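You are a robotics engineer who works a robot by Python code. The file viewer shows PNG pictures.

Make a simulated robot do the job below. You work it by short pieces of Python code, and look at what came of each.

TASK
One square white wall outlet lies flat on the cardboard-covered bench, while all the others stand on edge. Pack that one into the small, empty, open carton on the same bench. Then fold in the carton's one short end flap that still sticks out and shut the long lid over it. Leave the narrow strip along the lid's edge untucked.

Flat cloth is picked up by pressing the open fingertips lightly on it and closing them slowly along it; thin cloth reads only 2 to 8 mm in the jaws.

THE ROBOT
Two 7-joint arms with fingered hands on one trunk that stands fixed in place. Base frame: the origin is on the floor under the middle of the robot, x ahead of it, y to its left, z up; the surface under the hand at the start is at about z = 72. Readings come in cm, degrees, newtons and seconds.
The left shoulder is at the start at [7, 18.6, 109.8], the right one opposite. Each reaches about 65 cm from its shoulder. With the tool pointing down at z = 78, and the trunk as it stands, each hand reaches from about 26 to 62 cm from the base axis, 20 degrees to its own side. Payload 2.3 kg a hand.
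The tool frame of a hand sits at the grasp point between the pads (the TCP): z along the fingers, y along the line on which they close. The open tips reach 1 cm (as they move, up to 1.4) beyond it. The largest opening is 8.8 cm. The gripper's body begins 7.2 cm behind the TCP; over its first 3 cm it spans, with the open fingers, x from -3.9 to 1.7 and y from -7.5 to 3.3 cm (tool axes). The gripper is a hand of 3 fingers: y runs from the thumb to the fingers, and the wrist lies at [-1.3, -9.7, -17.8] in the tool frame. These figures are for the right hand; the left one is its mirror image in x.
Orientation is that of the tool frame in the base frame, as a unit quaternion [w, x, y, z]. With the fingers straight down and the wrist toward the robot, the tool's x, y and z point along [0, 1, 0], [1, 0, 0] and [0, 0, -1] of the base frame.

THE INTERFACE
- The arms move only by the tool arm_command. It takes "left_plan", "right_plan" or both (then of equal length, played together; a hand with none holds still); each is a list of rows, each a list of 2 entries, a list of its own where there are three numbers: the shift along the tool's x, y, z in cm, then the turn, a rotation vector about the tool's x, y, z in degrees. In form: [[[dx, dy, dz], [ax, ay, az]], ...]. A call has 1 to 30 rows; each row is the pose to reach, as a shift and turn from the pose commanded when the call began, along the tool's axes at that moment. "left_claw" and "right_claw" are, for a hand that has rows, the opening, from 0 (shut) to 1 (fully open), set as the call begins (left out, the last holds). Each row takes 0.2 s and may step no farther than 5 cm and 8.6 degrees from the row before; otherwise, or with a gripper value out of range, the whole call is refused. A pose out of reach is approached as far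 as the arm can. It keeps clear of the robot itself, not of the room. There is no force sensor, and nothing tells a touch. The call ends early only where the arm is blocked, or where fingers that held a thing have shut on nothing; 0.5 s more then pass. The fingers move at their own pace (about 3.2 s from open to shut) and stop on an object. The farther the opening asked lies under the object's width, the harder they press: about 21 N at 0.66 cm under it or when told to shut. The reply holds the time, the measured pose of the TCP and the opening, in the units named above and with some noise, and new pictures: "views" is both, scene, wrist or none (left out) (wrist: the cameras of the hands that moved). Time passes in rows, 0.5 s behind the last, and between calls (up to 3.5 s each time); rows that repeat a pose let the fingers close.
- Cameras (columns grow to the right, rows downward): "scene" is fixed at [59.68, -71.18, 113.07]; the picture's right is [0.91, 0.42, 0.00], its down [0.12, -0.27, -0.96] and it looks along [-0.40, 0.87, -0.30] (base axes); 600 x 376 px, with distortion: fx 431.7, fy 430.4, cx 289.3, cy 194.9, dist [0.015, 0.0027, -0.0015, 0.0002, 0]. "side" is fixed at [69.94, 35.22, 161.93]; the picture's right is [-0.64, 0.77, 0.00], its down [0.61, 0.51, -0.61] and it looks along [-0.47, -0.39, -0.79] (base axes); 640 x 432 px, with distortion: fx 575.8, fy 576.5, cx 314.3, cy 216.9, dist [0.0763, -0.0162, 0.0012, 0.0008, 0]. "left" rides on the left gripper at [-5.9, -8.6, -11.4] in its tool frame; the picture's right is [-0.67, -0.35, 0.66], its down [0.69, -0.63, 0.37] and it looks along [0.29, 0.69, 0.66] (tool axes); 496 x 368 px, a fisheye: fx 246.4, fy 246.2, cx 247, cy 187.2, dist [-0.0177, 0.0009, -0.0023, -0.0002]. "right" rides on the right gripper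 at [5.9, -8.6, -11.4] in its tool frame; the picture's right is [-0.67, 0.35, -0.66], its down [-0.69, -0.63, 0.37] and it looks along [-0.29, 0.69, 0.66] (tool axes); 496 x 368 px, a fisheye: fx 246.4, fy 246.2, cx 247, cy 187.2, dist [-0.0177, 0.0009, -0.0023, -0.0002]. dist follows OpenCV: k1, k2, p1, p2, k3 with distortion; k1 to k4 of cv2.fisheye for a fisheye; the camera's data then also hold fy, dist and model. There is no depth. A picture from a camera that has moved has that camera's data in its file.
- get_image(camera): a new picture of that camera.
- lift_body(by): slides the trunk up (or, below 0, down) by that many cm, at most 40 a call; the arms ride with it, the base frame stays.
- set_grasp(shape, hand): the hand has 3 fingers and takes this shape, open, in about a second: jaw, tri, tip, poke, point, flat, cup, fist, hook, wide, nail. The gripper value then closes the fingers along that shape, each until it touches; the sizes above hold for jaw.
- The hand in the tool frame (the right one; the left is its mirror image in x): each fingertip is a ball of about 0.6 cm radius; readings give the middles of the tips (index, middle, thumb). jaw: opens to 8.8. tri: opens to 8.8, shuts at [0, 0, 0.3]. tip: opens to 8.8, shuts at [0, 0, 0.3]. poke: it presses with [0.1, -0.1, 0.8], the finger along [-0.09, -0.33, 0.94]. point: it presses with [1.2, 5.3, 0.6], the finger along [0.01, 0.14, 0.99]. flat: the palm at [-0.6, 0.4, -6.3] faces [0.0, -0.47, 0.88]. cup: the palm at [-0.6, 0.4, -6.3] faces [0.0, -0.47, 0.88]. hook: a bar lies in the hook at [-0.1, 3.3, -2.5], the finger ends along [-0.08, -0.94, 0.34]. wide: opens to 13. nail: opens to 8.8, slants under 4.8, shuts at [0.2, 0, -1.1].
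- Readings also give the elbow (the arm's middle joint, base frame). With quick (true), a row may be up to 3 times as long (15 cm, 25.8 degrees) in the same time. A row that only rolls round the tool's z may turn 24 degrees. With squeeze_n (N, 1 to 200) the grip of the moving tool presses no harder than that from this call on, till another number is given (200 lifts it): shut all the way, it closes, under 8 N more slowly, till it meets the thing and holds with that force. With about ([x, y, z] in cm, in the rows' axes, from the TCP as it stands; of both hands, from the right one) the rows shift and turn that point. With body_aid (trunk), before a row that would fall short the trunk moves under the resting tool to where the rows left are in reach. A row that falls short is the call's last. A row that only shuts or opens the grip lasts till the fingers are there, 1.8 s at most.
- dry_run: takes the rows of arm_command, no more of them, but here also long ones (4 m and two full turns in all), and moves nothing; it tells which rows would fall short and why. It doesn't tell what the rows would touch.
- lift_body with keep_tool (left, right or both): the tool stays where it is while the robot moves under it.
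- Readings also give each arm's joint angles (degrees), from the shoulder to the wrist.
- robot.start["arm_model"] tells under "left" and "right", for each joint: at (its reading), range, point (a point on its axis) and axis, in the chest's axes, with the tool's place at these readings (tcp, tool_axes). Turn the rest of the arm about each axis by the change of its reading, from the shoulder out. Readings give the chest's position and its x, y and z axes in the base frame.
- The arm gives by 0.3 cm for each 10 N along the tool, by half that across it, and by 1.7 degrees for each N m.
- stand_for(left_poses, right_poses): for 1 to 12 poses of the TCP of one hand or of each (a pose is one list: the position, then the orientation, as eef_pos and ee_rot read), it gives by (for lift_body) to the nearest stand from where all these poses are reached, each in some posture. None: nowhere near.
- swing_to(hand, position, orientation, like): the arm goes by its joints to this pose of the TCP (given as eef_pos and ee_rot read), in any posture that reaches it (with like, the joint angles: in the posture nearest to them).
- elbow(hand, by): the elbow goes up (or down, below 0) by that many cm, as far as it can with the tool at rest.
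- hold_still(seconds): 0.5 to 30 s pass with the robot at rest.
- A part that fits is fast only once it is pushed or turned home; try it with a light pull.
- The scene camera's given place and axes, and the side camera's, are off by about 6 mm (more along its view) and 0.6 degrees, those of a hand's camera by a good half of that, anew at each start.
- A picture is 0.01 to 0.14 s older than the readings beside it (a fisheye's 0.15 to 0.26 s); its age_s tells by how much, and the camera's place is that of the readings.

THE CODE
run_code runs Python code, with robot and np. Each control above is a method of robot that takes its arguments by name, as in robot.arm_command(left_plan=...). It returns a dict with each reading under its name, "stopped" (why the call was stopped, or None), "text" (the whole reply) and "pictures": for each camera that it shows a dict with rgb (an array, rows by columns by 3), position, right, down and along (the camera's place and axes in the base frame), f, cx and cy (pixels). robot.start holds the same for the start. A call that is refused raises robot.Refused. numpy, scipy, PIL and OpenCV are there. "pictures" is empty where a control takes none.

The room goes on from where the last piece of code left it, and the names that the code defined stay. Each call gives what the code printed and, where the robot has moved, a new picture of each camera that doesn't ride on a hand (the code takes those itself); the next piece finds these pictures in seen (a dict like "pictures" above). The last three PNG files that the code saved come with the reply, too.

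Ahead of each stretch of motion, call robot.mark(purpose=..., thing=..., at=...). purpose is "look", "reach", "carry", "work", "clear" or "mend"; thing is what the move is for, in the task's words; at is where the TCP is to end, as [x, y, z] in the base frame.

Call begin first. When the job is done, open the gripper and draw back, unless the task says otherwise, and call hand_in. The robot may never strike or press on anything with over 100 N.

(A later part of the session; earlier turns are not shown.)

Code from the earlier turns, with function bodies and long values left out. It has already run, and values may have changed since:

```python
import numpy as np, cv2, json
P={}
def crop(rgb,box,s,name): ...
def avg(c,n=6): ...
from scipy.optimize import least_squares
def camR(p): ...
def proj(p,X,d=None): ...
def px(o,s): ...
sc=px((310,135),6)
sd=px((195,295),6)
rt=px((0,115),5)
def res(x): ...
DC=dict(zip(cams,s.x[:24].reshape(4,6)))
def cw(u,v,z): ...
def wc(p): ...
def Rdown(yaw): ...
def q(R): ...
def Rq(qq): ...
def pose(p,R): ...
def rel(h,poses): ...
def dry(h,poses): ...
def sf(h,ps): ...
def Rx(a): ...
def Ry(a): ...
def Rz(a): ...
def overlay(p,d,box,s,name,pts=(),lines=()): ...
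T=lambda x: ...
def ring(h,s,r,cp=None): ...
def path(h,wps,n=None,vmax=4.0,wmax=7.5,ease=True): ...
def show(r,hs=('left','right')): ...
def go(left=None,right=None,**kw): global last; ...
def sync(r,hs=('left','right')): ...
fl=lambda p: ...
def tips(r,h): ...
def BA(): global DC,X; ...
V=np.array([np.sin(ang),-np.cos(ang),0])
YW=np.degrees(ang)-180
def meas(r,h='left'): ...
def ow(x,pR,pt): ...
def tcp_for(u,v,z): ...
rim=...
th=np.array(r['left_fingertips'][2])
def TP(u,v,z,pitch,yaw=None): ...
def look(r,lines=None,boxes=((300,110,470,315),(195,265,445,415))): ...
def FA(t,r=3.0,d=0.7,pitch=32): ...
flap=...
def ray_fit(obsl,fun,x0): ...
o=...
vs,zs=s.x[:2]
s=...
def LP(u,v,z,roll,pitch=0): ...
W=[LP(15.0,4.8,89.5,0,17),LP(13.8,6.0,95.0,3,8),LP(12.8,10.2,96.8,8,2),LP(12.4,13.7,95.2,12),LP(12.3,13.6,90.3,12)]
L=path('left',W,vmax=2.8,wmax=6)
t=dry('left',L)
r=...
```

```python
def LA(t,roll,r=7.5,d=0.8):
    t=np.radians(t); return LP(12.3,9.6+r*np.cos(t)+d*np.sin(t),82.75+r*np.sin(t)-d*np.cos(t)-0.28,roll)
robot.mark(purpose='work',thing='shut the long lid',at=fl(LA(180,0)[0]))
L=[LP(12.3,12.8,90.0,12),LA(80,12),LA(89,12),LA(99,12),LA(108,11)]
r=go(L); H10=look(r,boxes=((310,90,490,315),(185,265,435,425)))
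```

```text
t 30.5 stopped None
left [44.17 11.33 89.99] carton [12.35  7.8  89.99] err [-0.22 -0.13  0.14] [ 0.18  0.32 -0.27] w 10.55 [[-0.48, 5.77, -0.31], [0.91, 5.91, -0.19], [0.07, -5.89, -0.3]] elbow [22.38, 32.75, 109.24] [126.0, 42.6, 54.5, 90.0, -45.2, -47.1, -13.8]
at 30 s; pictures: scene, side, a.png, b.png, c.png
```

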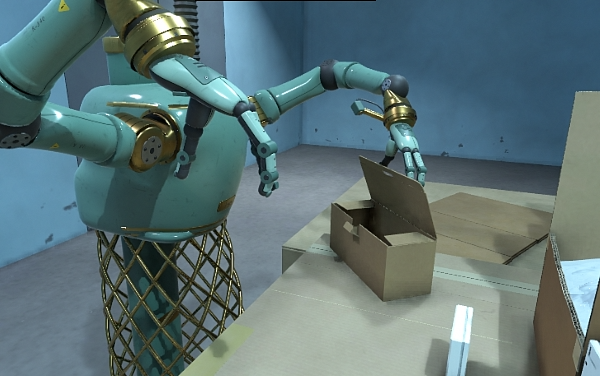

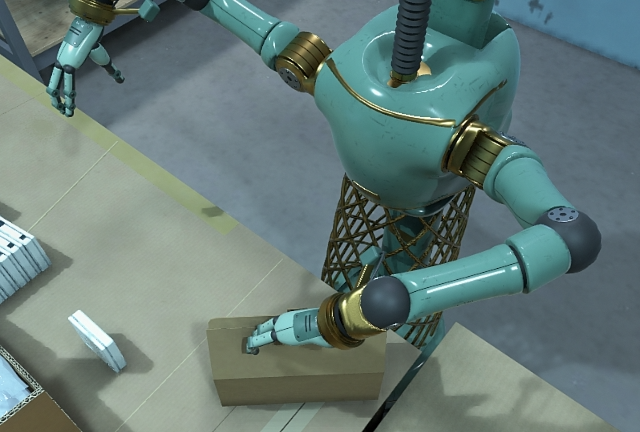

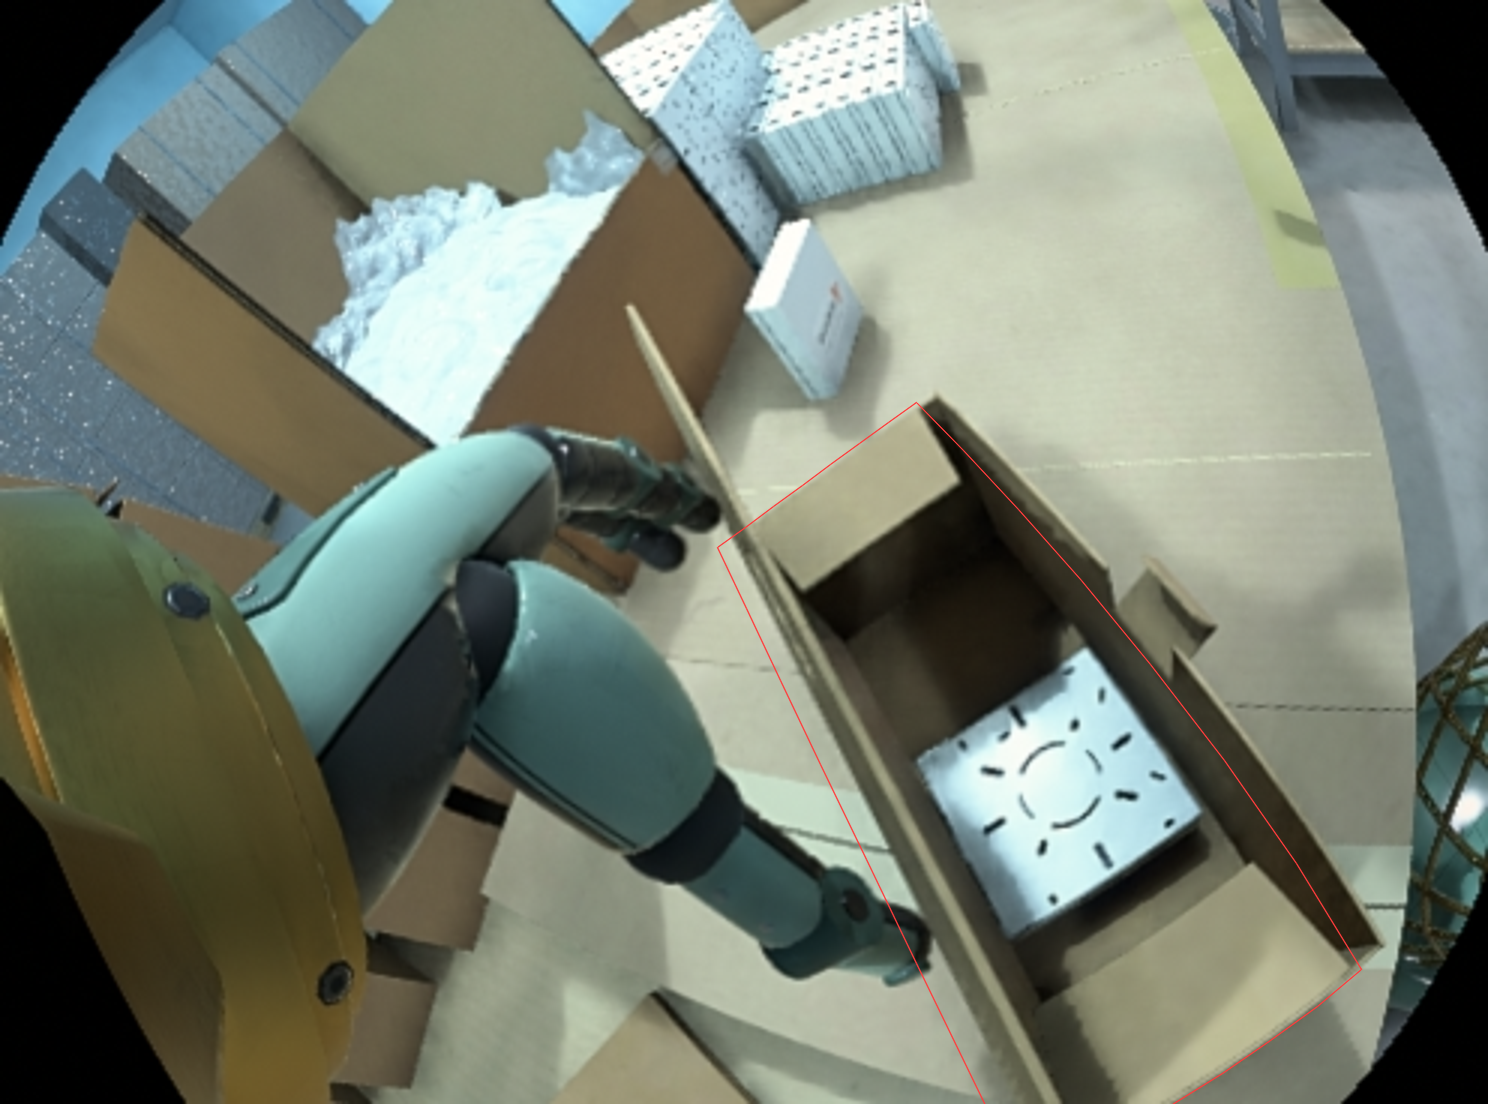

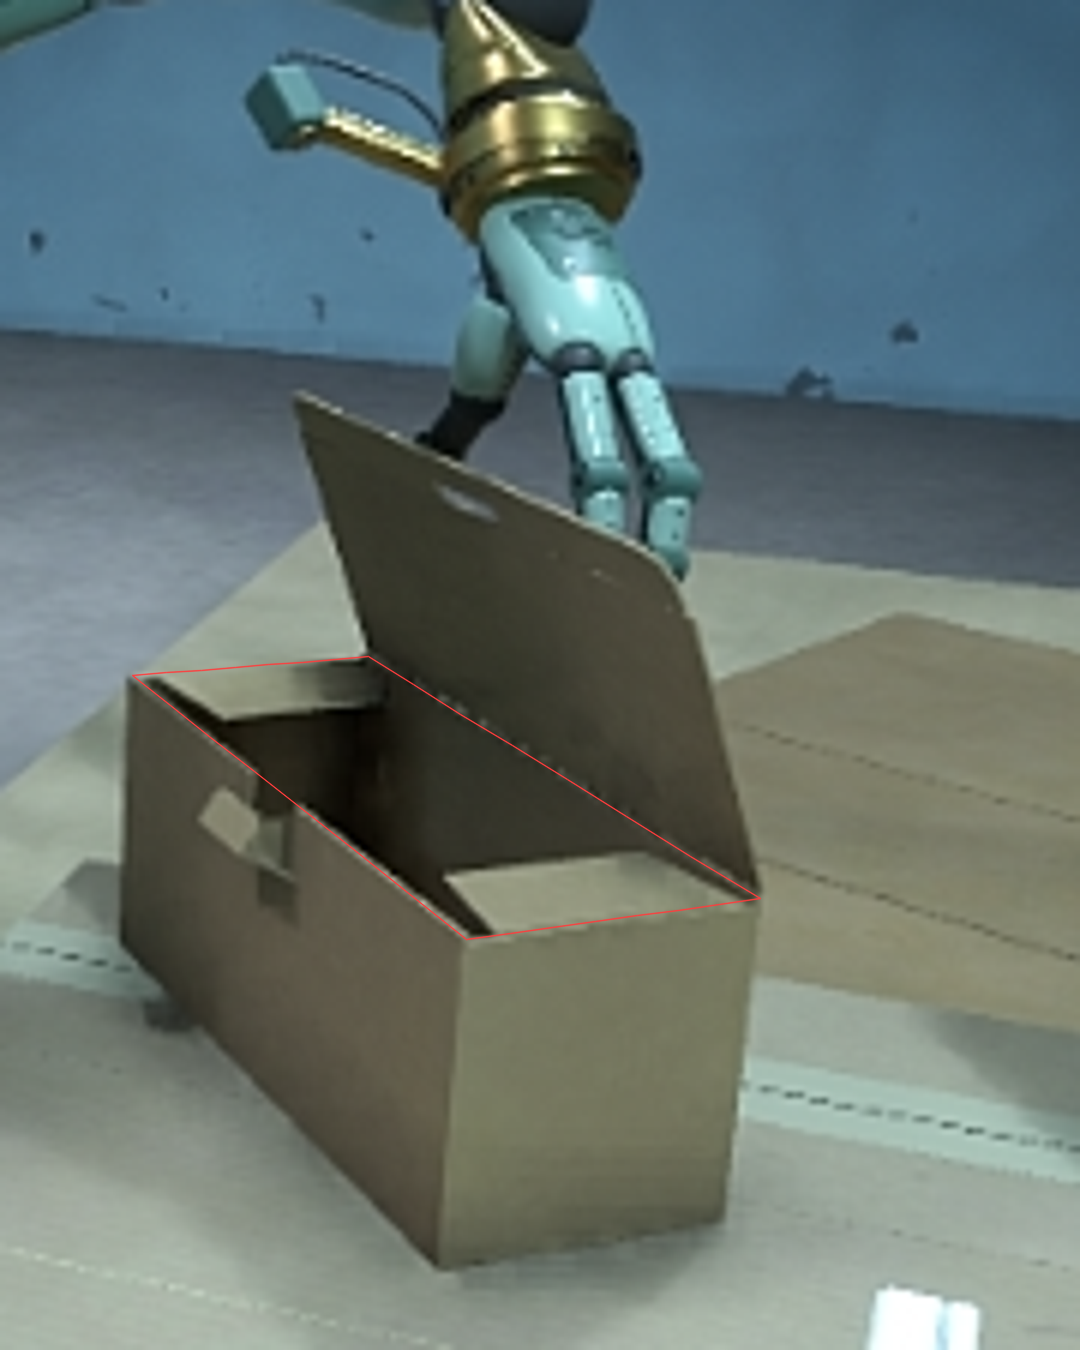

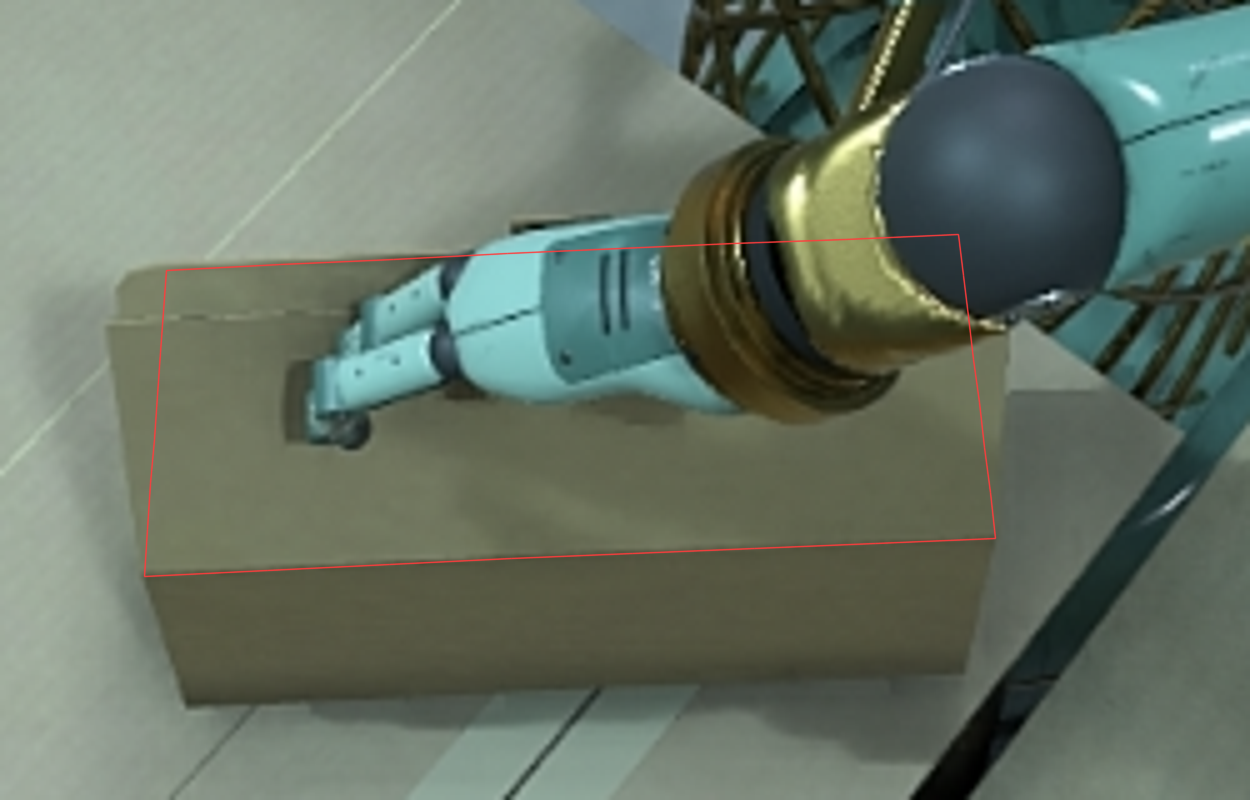

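```python
L=[LA(116,10),LA(127,8),LA(139,6),LA(151,4),LA(162,2),LA(171,1,d=.75),LA(177,0,d=.68),LA(180,0,d=.6)]
t=dry('left',L); print(t)
if 'every row' in t:
    r=go(L); H11=look(r,boxes=((310,135,470,315),(185,265,435,425)))
```

```text
every row is in reach
left fingertips at the last pose, as now bent (base frame): [[43.6, 2.8, 83.4], [44.7, 3.7, 83.3], [35.9, 11.6, 83.4]]
t 32.6 stopped None
left [39.95  7.47 83.32] carton [12.33  2.08 83.32] err [-0.04  0.01  0.25] [ 0.    0.   -0.03] w 10.57 [[-0.48, 5.77, -0.31], [1.02, 5.86, -0.2], [0.07, -5.89, -0.3]] elbow [22.4, 26.81, 115.01] [140.2, 23.4, 27.3, 116.9, -72.2, -8.9, 23.4]
at 33 s; pictures: scene, side, a.png, b.png, c.png
```

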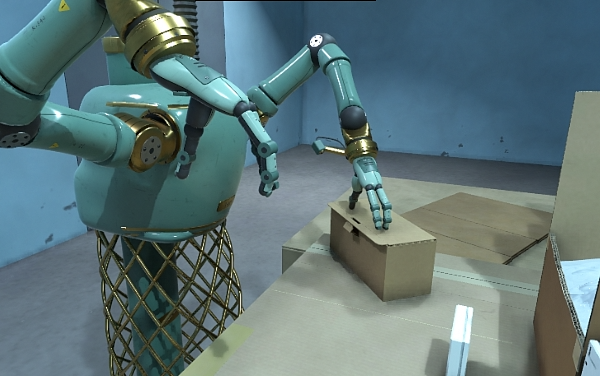

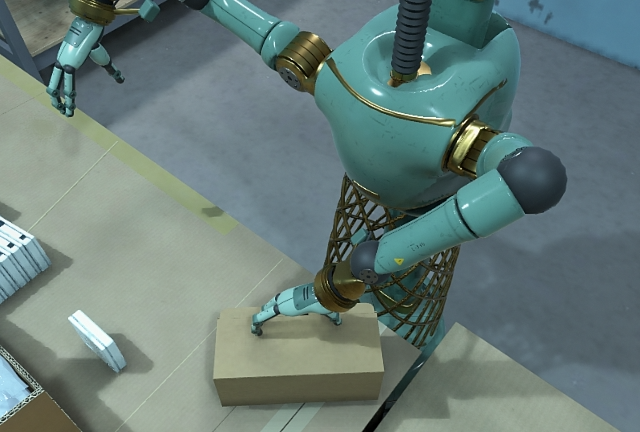

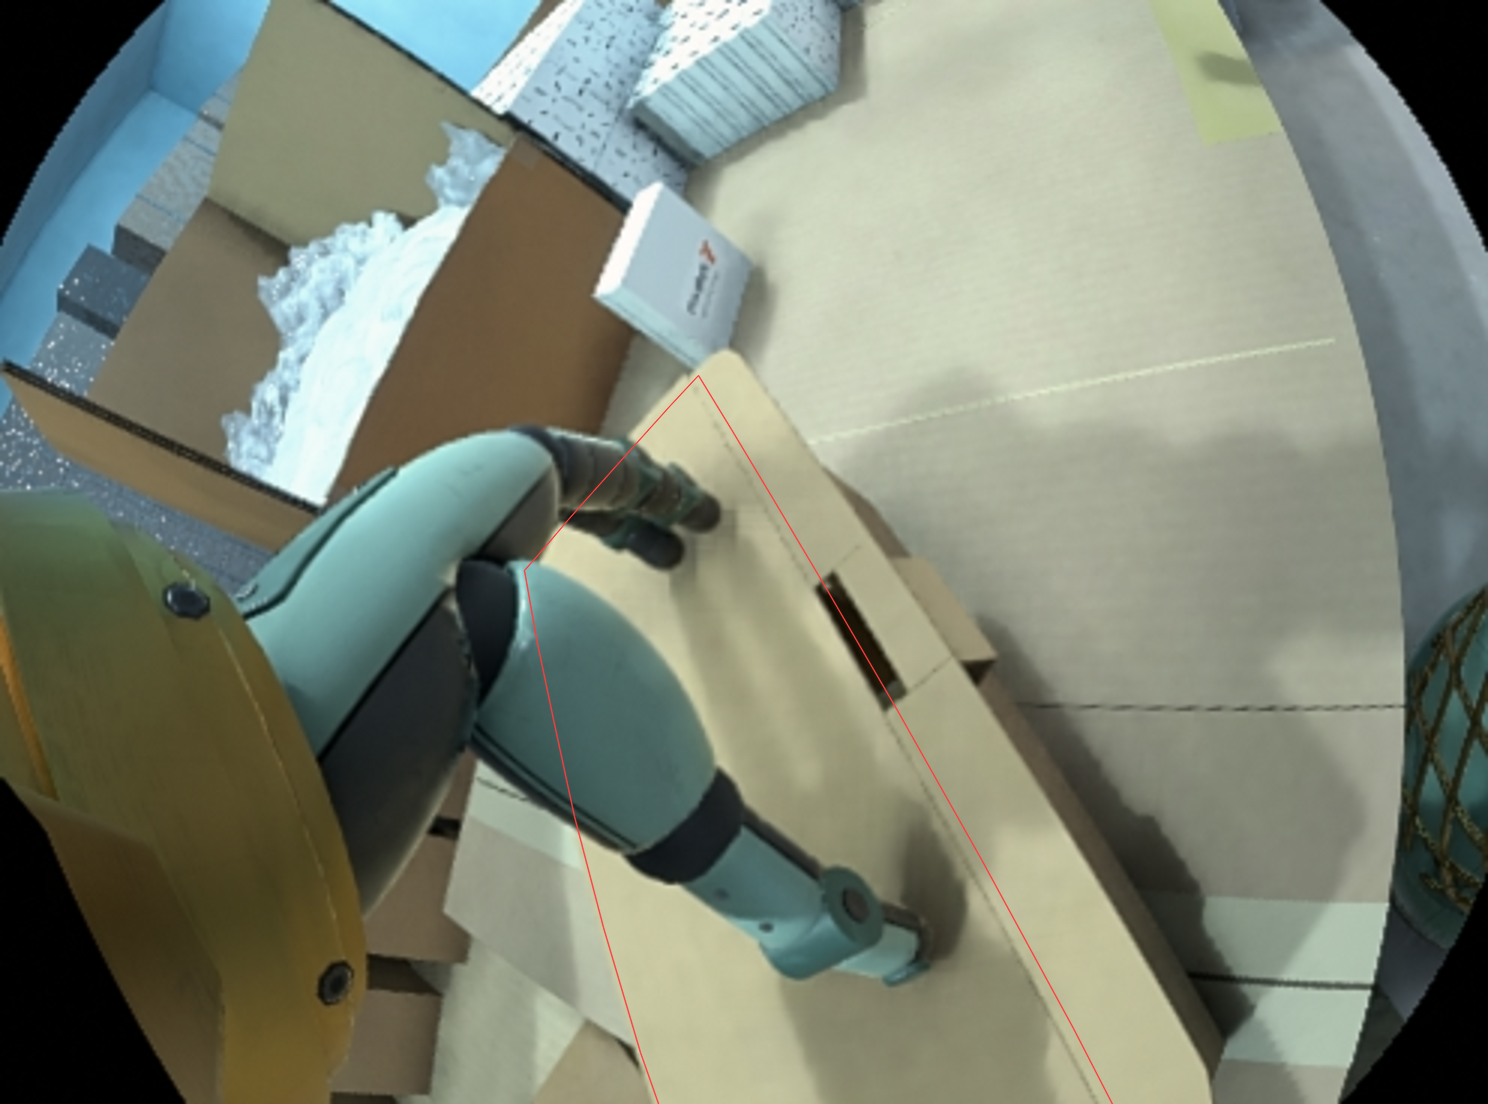

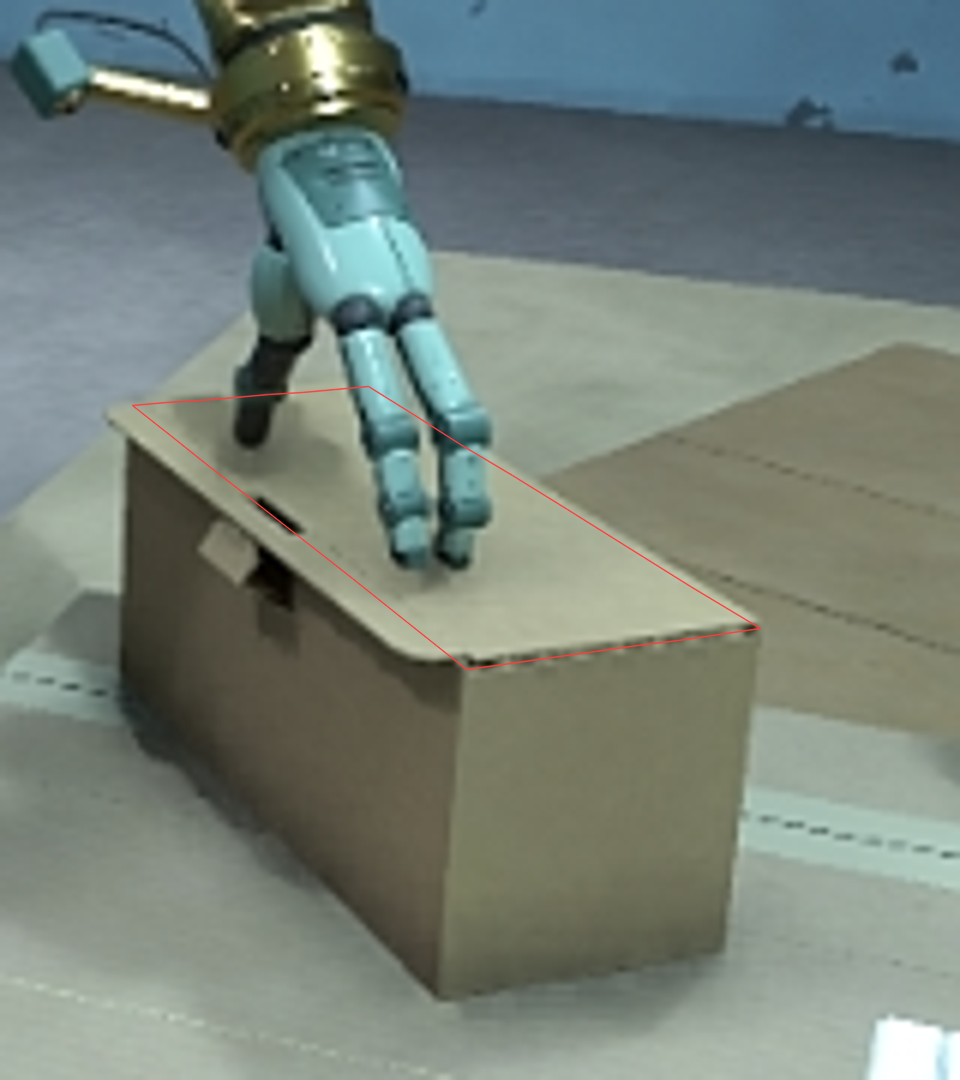

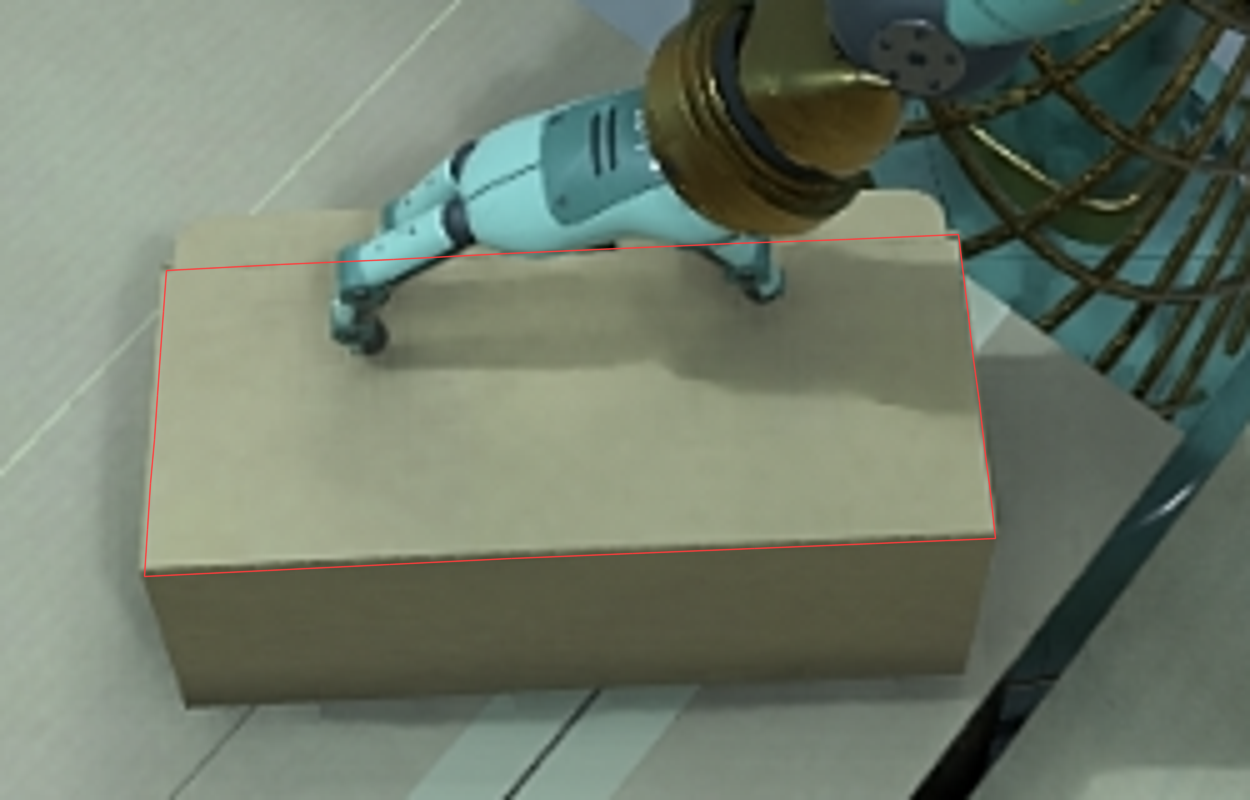

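```python
L=path('left',[LP(12.3,2.3,87.5,0),(np.array([38.,21.,101.]),Rdown(-25))],vmax=3.2)
t=dry('left',L); print(len(L),t)
if 'every row' in t:
    robot.mark(purpose='clear',thing='the shut carton',at=fl(L[-1][0]))
    r=go(L,left_claw=1.0); H12=look(r,lines=[],boxes=((310,135,490,376),(185,265,435,425)))
```

```text
10 every row is in reach
left fingertips at the last pose, as now bent (base frame): [[43.0, 18.0, 101.4], [43.8, 19.3, 101.3], [32.6, 23.3, 101.4]]
t 35.0 stopped None
left [ 37.84  20.86 101.02] carton [ 23.66   9.52 101.02] err [-0.16 -0.14  0.02] [-0.19 -0.12  0.16] w 12.99 [[-0.47, 7.01, -1.34], [0.9, 7.13, -1.18], [0.03, -7.03, -1.3]] elbow [12.74, 37.62, 111.46] [158.9, 60.3, 53.4, 105.4, -63.4, -71.1, 15.1]
at 35 s; pictures: scene, side, a.png, b.png, c.png
```

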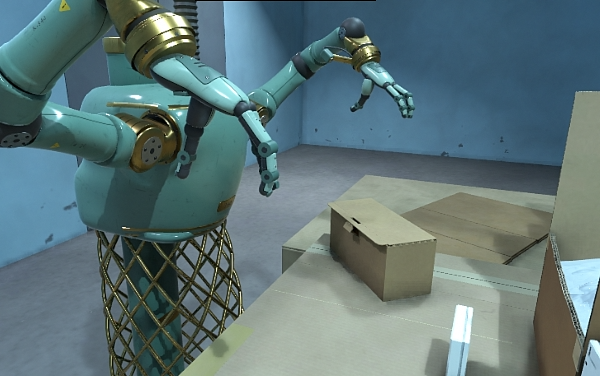

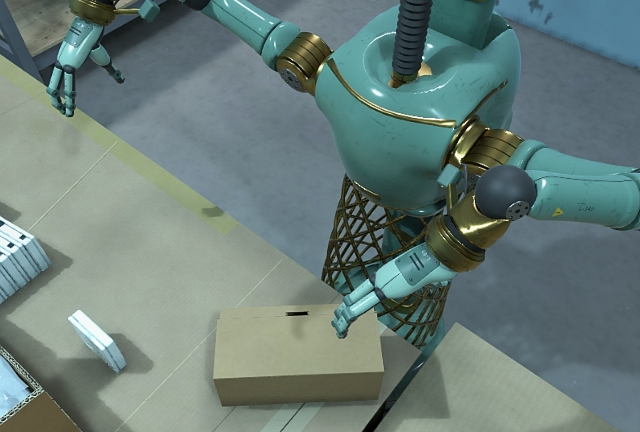

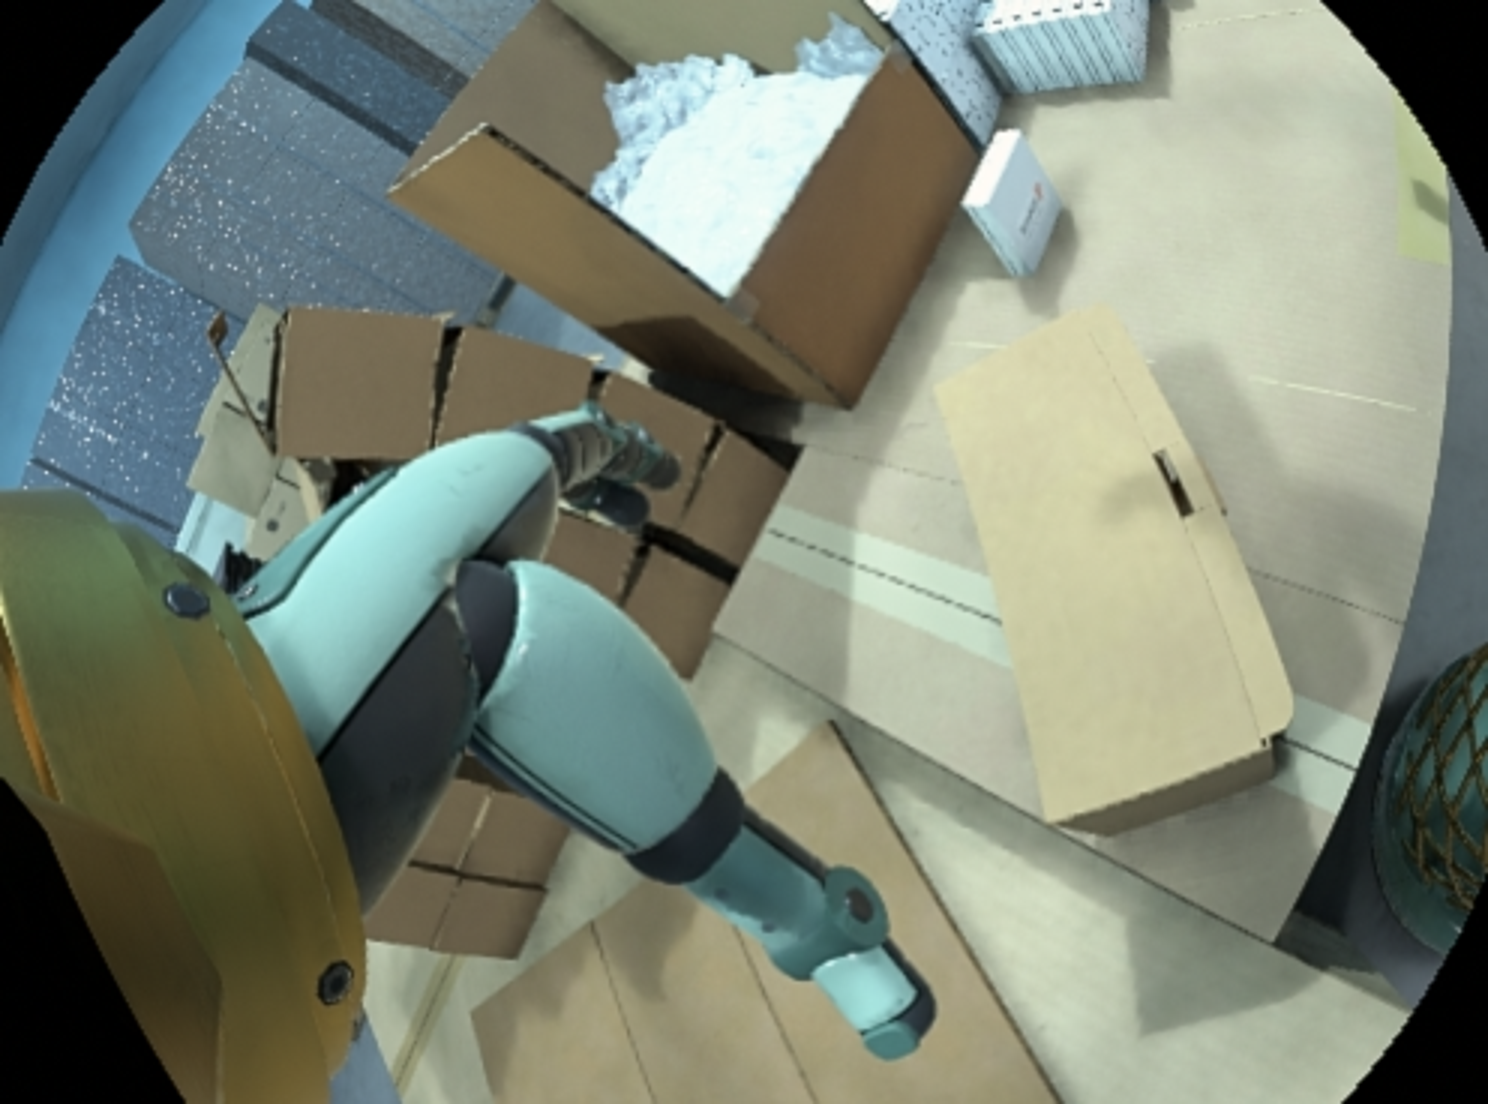

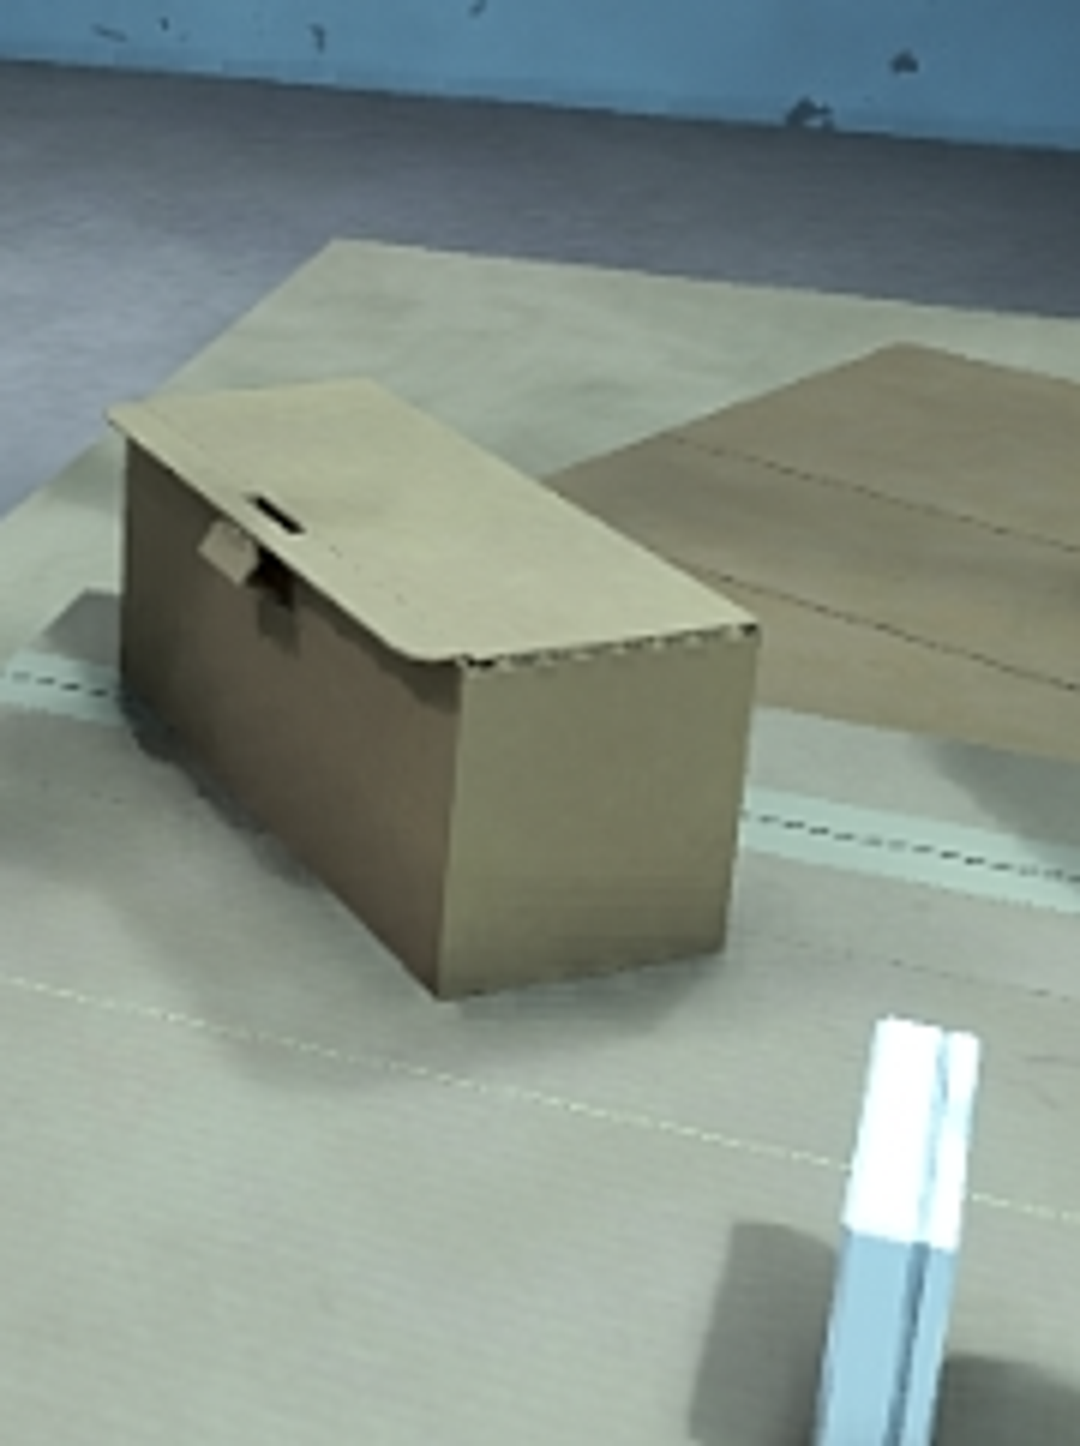

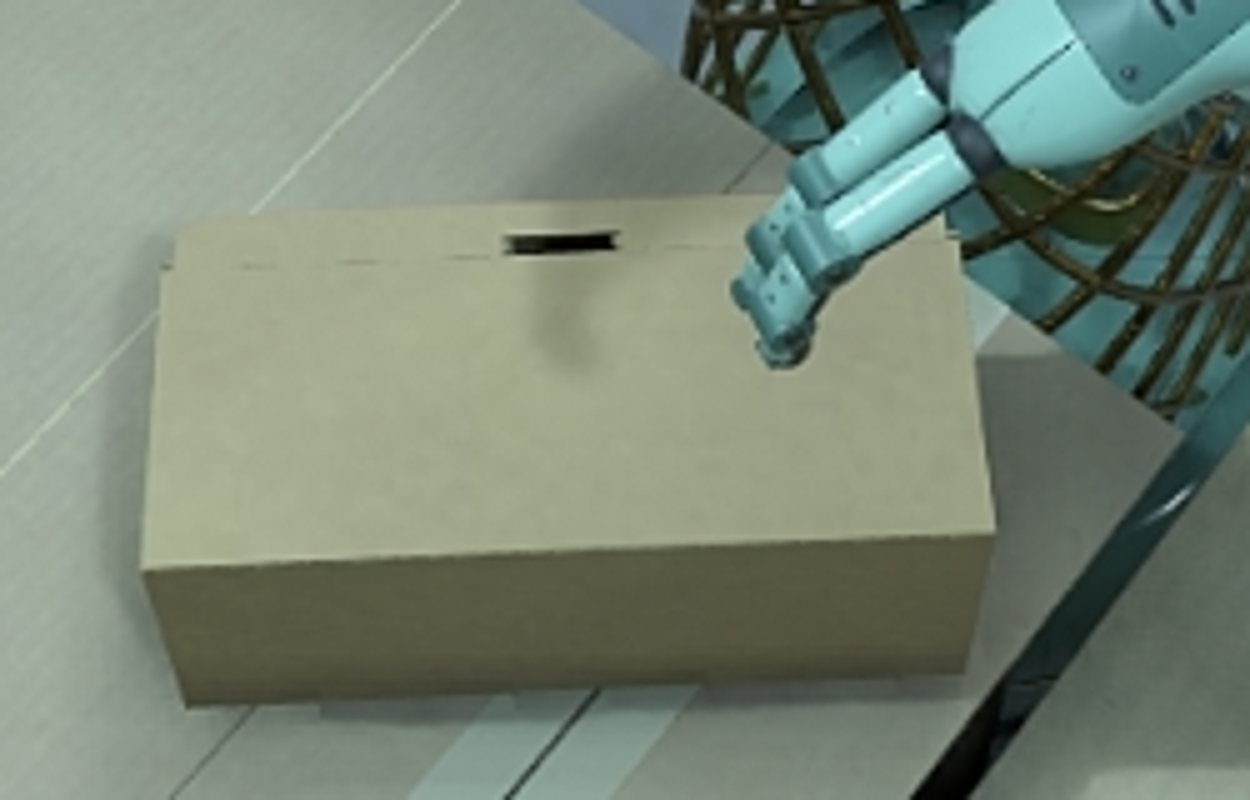

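Request:
hand_in()

```text
Handed in.
```

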